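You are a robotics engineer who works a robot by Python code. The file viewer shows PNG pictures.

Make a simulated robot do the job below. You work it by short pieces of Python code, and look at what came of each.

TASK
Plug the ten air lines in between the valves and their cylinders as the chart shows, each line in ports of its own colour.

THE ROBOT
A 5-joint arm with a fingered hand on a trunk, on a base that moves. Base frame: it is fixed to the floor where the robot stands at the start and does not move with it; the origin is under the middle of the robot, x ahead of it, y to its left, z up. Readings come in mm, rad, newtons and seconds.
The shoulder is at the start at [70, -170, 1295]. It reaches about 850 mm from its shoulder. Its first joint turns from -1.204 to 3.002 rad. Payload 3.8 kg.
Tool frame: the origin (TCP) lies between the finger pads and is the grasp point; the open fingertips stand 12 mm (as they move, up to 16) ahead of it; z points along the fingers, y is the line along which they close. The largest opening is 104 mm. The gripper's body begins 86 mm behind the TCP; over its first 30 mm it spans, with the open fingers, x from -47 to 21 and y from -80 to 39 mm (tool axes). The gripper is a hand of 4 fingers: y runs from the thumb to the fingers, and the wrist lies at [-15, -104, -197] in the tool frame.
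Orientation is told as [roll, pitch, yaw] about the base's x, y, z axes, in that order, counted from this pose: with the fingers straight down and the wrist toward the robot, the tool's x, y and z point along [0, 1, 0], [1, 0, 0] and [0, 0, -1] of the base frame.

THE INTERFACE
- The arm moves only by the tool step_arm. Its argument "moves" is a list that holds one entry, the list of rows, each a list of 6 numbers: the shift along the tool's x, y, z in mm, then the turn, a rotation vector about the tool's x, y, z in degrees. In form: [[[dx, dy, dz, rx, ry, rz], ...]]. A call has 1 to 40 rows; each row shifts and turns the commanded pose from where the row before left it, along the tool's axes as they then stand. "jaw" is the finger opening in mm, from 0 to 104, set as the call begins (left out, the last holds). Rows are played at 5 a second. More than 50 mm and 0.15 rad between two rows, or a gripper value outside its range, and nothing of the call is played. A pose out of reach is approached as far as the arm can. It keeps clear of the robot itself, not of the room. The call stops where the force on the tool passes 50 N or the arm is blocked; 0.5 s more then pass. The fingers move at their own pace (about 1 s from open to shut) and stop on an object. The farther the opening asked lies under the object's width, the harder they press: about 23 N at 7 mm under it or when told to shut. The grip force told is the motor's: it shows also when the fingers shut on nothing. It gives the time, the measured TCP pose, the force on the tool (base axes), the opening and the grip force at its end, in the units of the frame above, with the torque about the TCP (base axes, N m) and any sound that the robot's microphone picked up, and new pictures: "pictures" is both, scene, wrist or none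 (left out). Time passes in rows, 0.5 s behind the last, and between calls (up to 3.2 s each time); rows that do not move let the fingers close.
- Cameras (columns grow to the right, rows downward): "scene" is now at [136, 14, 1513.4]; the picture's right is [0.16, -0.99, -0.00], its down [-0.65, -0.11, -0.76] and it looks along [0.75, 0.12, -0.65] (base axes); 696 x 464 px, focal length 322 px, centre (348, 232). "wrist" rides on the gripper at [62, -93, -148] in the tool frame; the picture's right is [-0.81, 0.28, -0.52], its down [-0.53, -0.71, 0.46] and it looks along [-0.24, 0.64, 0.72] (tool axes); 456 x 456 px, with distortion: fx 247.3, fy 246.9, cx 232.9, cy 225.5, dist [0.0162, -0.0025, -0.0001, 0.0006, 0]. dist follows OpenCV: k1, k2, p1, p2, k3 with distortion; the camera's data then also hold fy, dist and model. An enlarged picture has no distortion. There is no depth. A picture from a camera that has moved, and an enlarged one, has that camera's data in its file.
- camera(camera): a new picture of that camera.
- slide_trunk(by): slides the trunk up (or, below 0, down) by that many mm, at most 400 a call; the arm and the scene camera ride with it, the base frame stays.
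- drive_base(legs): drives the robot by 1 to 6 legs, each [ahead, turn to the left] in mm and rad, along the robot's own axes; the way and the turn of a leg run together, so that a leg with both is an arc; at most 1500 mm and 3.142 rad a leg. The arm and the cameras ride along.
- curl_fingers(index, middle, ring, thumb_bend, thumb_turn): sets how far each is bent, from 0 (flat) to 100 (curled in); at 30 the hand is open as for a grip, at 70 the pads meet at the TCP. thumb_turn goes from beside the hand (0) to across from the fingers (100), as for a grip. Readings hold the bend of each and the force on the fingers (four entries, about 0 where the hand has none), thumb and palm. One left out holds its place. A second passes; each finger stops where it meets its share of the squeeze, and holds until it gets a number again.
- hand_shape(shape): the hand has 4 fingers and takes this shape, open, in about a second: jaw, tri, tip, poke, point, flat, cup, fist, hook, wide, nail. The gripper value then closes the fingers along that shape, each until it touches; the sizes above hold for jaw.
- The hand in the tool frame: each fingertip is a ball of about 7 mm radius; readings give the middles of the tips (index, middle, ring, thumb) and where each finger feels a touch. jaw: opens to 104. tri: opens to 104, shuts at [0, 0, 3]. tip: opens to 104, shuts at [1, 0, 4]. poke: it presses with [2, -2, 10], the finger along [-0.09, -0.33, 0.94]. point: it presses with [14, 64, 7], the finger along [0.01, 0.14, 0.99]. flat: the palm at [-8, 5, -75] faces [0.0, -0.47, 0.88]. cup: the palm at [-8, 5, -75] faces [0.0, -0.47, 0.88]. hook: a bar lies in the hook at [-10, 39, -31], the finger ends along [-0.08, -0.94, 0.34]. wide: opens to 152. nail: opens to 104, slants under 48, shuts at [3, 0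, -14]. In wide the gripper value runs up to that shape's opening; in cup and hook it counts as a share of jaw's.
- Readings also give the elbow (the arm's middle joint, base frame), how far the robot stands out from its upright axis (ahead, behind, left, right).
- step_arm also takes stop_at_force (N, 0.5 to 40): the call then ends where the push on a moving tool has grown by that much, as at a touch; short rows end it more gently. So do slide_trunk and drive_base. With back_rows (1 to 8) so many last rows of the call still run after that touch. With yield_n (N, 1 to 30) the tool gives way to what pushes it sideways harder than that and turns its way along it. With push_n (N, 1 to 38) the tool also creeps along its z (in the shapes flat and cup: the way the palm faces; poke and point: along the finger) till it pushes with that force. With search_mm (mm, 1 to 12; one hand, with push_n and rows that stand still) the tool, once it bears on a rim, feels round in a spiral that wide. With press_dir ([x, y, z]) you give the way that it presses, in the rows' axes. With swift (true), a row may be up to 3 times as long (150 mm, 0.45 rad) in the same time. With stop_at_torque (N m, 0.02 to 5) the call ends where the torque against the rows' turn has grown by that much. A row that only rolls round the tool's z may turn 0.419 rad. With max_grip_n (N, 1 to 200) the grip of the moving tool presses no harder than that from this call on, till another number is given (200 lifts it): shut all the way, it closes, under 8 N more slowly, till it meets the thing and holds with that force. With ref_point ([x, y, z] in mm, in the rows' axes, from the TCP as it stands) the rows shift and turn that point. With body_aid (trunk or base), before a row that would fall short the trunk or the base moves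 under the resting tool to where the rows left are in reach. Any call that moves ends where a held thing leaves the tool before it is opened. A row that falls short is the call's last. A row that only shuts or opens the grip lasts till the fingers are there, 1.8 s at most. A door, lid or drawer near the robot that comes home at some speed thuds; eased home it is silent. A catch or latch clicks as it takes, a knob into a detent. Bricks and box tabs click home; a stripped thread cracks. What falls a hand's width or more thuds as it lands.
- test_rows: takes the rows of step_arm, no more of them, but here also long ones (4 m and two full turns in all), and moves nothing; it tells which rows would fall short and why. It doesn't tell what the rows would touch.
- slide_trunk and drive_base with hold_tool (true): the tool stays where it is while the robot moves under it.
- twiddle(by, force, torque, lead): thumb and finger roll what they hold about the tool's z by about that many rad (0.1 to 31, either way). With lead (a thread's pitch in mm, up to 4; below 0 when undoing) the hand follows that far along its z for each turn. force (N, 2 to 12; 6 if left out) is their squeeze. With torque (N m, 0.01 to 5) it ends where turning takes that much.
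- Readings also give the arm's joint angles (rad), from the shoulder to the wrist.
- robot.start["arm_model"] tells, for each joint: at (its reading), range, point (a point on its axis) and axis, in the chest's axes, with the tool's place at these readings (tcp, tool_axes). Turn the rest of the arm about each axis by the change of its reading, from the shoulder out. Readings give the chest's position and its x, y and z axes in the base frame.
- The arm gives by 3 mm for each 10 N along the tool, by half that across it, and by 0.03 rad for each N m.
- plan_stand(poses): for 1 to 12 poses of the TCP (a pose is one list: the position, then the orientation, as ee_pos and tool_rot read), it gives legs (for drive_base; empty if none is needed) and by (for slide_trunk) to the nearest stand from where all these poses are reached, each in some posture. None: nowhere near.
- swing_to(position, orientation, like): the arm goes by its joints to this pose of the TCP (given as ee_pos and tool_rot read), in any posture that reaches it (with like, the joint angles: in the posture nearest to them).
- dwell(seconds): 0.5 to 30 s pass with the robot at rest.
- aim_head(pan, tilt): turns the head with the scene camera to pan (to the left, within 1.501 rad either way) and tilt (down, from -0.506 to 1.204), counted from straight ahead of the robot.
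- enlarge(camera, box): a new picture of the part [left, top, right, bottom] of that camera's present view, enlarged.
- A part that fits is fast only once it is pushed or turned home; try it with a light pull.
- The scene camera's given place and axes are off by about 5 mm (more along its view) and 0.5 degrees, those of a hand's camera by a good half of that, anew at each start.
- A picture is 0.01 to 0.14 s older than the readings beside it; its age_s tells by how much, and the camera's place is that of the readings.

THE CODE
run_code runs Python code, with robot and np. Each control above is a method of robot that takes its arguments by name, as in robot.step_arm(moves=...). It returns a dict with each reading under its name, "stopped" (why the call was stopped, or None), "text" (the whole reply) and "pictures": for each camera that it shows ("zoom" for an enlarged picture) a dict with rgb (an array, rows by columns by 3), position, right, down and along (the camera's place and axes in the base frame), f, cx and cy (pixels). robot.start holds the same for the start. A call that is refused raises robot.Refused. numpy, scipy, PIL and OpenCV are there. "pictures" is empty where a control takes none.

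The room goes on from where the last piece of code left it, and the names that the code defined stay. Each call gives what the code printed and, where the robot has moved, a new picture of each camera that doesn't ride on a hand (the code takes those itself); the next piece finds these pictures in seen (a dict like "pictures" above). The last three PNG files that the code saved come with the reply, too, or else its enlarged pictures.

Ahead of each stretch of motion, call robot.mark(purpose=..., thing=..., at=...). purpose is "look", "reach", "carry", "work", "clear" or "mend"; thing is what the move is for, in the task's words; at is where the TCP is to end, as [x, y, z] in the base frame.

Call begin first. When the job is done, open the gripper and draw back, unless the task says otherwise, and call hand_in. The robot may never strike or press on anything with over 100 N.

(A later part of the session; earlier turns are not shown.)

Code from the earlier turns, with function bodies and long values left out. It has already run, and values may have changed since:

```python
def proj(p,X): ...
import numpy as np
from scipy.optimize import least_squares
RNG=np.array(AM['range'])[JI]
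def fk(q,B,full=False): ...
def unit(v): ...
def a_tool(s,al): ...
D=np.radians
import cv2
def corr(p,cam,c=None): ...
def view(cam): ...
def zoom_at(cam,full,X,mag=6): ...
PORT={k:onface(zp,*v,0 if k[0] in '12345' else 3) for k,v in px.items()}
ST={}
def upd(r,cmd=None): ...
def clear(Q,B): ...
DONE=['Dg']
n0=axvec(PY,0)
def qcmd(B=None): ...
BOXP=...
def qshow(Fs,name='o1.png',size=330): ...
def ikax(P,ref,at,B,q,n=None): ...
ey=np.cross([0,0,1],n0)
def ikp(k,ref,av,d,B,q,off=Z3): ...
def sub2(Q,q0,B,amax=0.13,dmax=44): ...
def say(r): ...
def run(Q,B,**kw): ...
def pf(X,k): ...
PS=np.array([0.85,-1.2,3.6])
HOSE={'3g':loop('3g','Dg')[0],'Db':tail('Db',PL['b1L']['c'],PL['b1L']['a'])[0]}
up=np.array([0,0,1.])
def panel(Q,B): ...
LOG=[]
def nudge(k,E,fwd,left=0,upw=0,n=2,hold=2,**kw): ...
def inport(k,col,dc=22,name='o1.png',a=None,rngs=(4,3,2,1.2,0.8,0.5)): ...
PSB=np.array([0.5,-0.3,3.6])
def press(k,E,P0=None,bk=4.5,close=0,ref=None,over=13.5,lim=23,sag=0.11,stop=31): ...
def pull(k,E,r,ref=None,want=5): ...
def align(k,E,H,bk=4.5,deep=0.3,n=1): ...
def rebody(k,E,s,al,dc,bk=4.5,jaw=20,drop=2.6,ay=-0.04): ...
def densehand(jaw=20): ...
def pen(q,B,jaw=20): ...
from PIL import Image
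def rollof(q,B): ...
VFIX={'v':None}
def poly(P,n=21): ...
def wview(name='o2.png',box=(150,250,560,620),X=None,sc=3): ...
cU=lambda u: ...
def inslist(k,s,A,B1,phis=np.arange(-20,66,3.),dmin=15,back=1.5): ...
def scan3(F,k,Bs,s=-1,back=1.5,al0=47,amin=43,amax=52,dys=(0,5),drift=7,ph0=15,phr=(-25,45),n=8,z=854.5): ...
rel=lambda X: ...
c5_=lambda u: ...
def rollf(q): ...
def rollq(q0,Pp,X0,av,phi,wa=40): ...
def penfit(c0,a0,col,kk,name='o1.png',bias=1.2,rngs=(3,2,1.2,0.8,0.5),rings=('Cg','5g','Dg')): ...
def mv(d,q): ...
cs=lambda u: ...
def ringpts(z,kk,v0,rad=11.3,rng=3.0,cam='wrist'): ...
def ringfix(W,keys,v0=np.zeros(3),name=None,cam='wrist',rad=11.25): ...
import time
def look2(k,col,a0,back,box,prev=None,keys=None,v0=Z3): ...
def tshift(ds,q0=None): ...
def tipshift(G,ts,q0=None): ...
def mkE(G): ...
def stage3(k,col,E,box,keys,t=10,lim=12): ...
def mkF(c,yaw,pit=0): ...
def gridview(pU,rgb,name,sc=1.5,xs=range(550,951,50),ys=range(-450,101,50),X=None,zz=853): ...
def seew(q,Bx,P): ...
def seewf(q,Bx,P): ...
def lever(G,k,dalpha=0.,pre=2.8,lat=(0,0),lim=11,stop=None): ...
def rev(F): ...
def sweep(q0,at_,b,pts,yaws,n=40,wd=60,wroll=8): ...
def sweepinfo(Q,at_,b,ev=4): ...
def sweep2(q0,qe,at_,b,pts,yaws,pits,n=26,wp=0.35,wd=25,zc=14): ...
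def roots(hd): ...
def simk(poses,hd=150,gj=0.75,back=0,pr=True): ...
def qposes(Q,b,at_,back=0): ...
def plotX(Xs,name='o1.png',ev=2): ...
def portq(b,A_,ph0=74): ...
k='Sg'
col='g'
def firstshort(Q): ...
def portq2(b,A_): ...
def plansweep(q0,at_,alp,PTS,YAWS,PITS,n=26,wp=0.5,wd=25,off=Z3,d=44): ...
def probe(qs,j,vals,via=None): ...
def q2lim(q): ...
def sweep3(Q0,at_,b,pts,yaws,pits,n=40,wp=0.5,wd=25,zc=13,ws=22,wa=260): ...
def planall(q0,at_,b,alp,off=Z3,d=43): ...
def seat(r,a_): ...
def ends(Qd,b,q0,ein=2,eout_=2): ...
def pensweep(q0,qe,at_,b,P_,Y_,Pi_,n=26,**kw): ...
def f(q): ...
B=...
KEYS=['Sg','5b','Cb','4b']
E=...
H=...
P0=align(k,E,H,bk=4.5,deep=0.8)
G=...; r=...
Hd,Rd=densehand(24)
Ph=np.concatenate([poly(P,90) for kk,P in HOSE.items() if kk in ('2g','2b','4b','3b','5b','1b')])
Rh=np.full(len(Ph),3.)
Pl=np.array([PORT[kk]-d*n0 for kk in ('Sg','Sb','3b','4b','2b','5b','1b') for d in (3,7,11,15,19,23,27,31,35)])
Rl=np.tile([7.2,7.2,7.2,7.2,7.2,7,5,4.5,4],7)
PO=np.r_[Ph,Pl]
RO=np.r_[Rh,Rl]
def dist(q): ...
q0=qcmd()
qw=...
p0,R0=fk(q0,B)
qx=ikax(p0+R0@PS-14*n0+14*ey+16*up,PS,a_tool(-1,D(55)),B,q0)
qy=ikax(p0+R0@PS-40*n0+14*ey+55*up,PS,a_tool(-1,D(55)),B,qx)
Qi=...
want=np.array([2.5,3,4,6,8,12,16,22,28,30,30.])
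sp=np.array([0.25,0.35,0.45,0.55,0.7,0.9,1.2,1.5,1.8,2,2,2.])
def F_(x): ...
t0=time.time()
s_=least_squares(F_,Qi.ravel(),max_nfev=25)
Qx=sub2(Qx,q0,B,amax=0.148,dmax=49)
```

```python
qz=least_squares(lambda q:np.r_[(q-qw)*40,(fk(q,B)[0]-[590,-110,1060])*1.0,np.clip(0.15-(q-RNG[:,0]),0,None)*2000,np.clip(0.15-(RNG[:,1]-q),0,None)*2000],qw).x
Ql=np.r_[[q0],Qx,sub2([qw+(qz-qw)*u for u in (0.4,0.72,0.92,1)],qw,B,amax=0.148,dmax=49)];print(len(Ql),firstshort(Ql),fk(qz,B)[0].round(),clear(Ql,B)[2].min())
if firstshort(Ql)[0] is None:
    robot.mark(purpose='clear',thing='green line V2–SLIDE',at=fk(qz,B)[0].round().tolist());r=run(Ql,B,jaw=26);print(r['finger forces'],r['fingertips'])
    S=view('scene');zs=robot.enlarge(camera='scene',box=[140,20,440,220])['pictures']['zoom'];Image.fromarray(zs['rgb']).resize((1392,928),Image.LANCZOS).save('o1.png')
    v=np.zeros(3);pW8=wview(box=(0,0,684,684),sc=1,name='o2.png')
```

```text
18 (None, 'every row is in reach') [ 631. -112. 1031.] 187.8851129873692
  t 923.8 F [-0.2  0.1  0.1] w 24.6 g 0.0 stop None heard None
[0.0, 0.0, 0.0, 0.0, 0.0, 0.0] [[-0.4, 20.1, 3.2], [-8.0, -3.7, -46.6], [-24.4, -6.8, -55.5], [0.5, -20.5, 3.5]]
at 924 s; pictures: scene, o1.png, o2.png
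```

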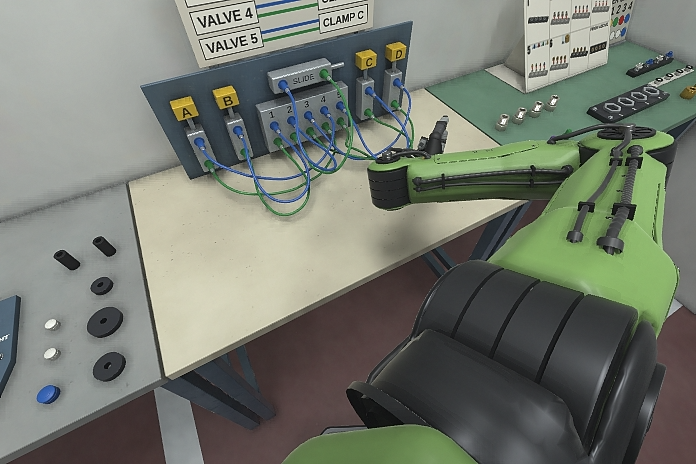

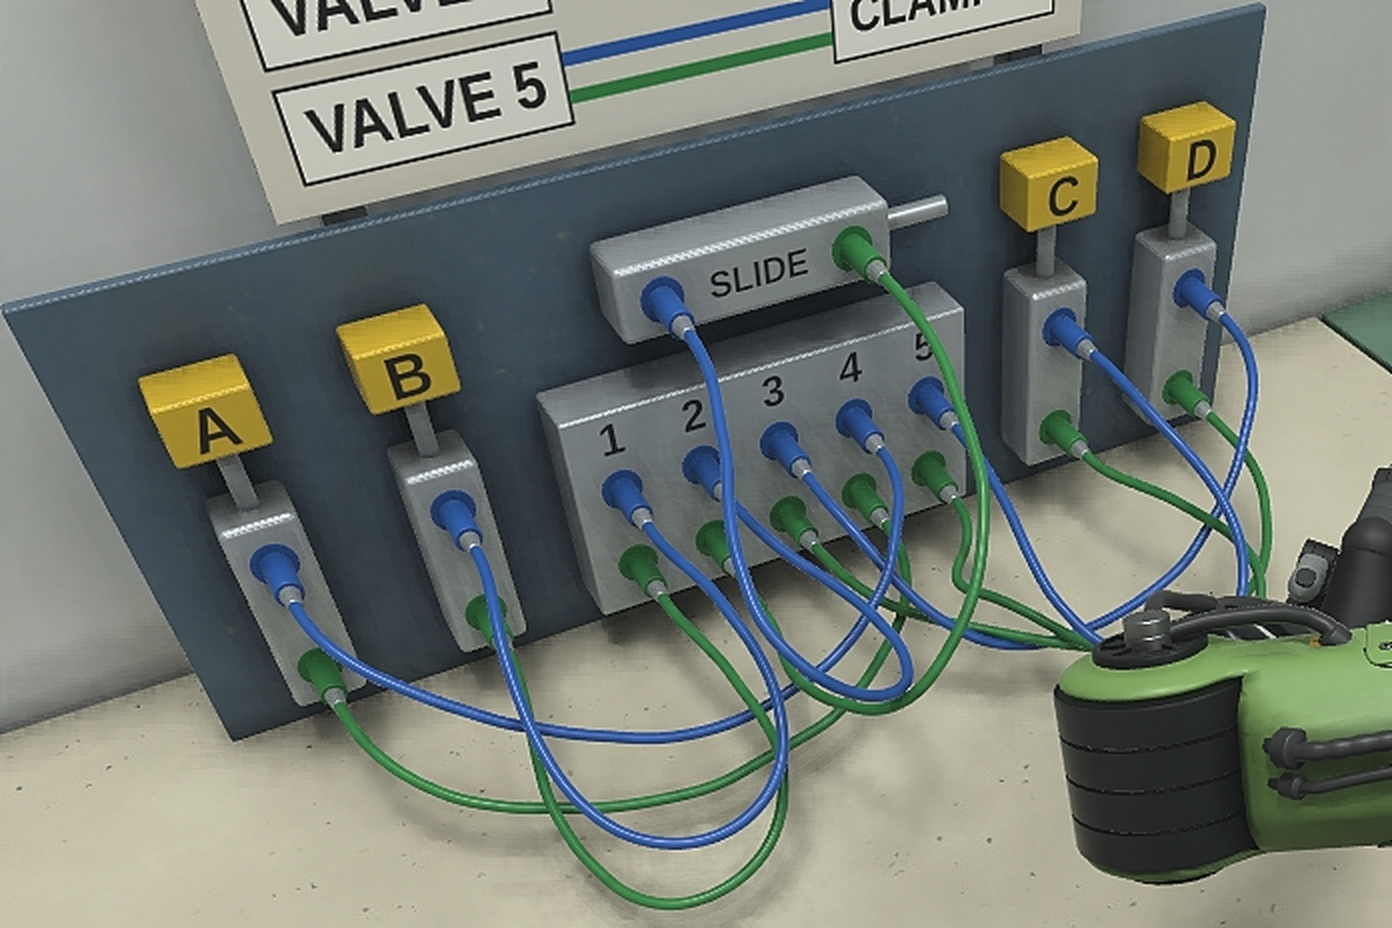

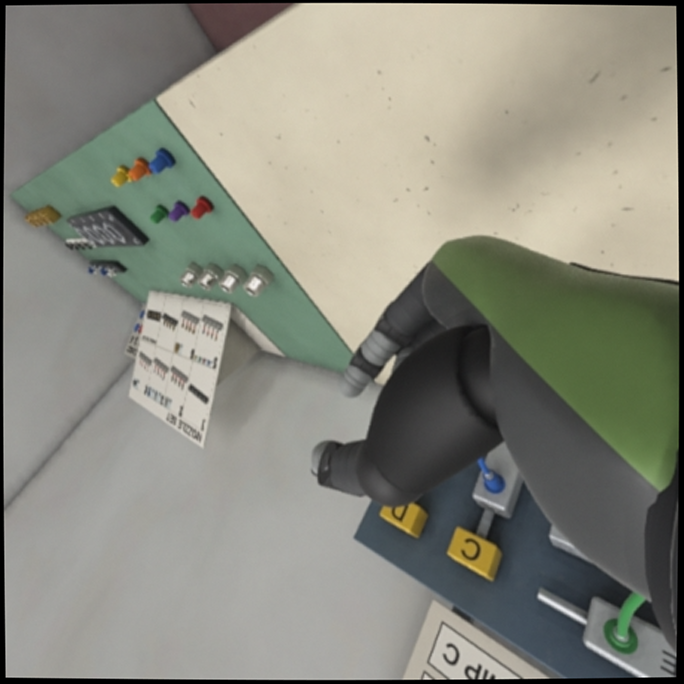

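```python
S=view('scene');vS,_=ringfix(S,['Ab','Bb','Sb','Sg','Cb','Db','1b','3b'],cam='scene');T=[];o=[]
order=['Ab','Ag','Bb','Bg','1b','1g','2b','2g','3b','3g','4b','4g','5b','5g','Sb','Sg','Cb','Cg','Db','Dg'];th_=np.linspace(0,2*np.pi,28)[:,None]
for kk in order:
    c=PORT[kk]+vS-13*n0;z=zoom_at('scene',S,c,6);pc=corr(z,'scene');u=proj(pc,c[None])[0];im=z['rgb'];h=62;x0,y0=int(u[0])-h,int(u[1])-h
    t=cv2.resize(np.pad(im,((h,h),(h,h),(0,0)))[y0+h:y0+3*h,x0+h:x0+3*h],None,fx=2.2,fy=2.2,interpolation=cv2.INTER_CUBIC).copy()
    for dd,rad in ((26,7.2),(36,3.6)):
        for w in proj(pc,PORT[kk]+vS-dd*n0+rad*(np.cos(th_)*ey+np.sin(th_)*up)): cv2.circle(t,(int((w[0]-x0+.5)*2.2),int((w[1]-y0+.5)*2.2)),1,(255,60,0),-1)
    cv2.putText(t,kk,(4,20),0,0.7,(255,255,0),2);T.append(t)
Image.fromarray(np.concatenate([np.concatenate(T[i*5:i*5+5],1) for i in range(4)],0)).save('o1.png')
zs=robot.enlarge(camera='scene',box=[255,85,420,195])['pictures']['zoom'];Image.fromarray(zs['rgb']).resize((1392,928),Image.LANCZOS).save('o2.png');print(ST['r']['gripper_width'],ST['r']['finger forces'])
```

```text
ringfix [ 0.9 -0.4 -0.2] [0.2 0.  0.1] [('Ab', 32), ('Bb', 24), ('Sb', 5), ('Sg', 56), ('Cb', 14), ('Db', 15), ('1b', 19), ('3b', 14)]
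24.6 [0.0, 0.0, 0.0, 0.0, 0.0, 0.0]
at 924 s; pictures: o1.png, o2.png
```

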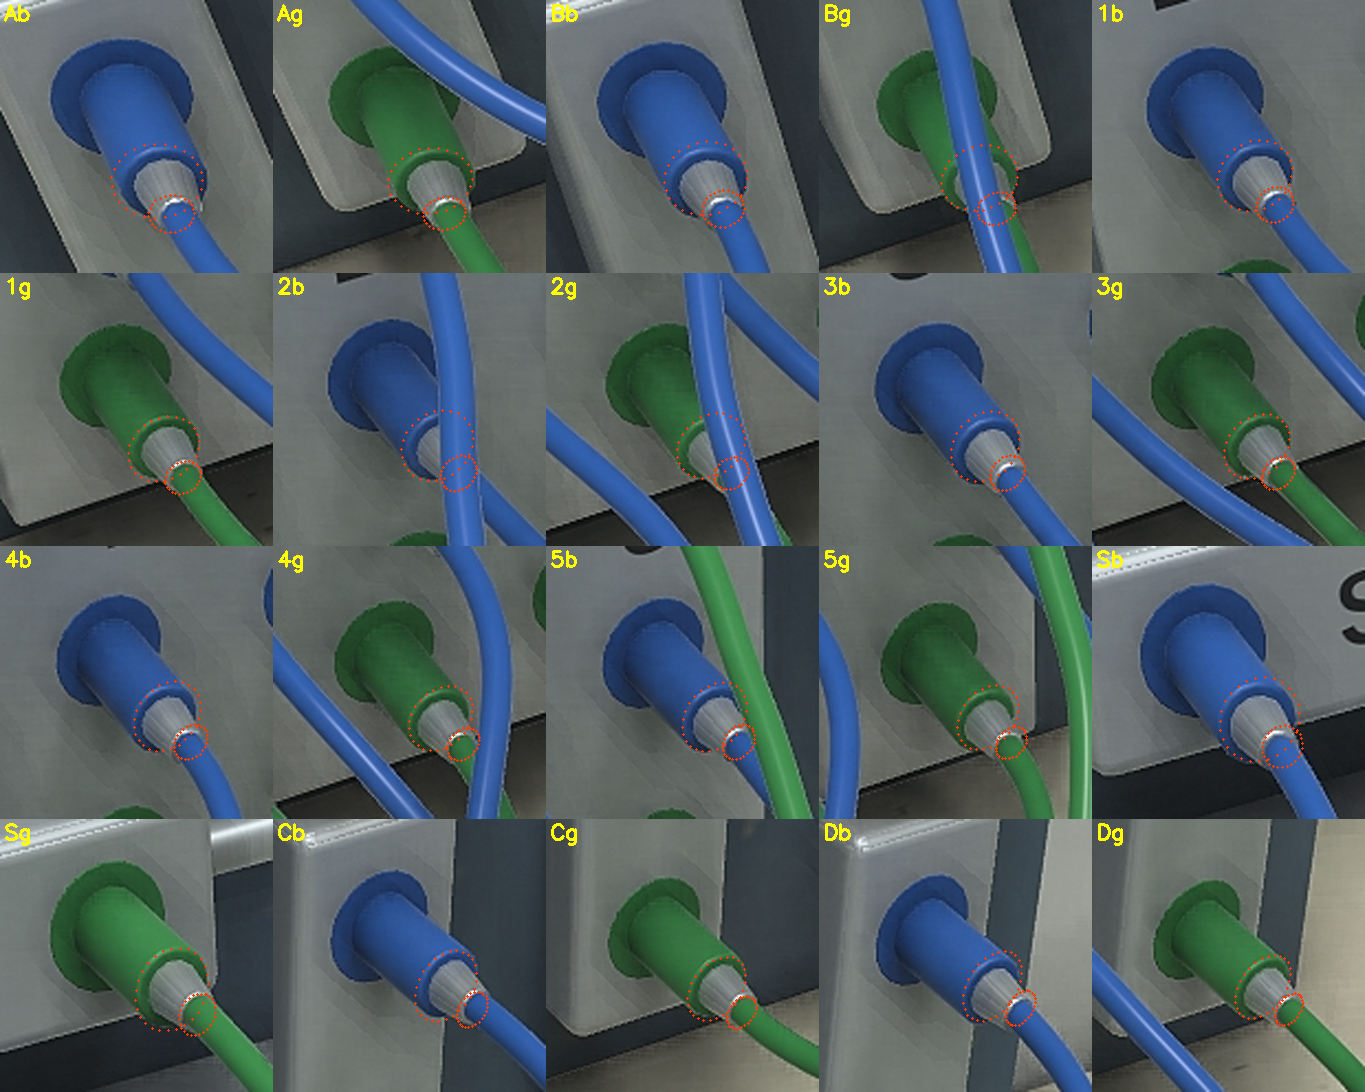

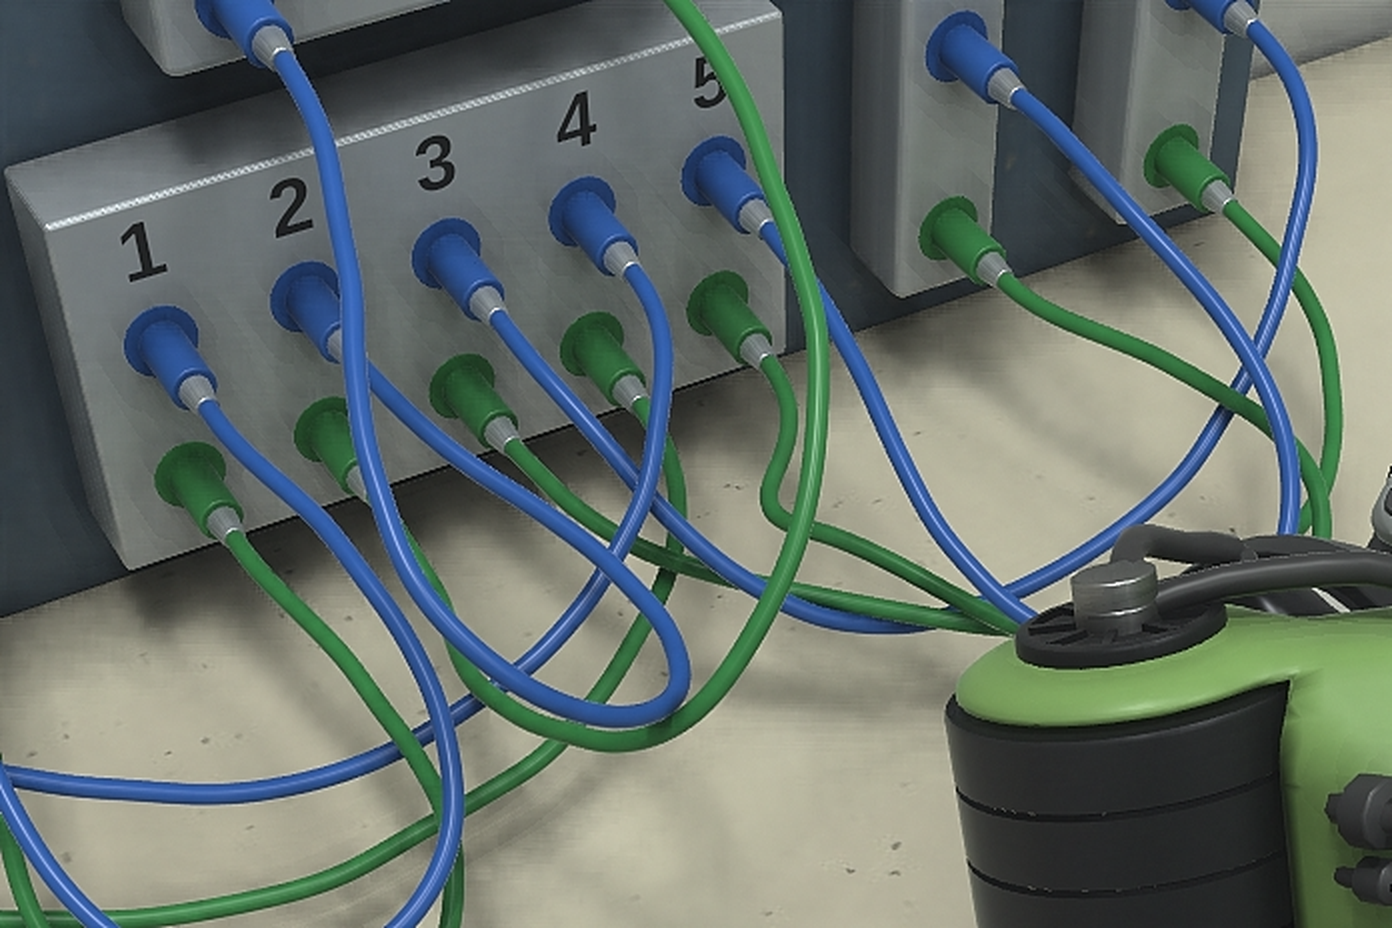

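```python
robot.mark(purpose='clear',thing='green line V2–SLIDE',at=fk(qcmd(),B)[0].round().tolist());r=robot.step_arm(moves=[[[0,0,0,0,0,0]]],jaw=100);upd(r);say(r);print(r['finger forces'])
```

```text
t 928.9 F [-0.1 -0.7  0.4] w 92.6 g 0.1 stop None heard None
[0.0, 0.1, 0.0, 0.1, 0.1, 0.0]
at 929 s; pictures: scene
```

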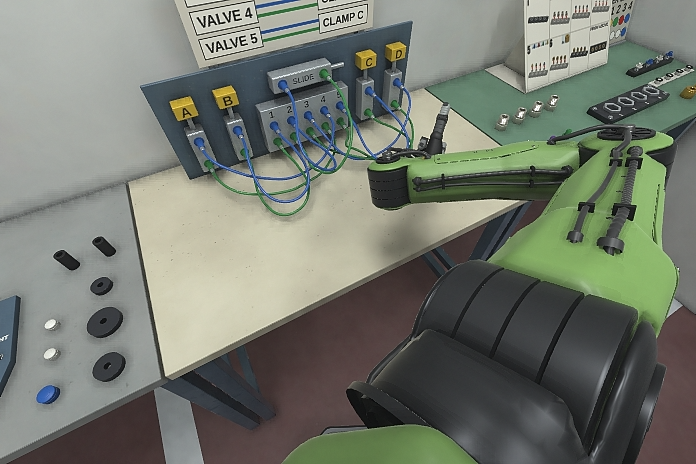

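Request:
hand_in()

```text
Handed in.
```

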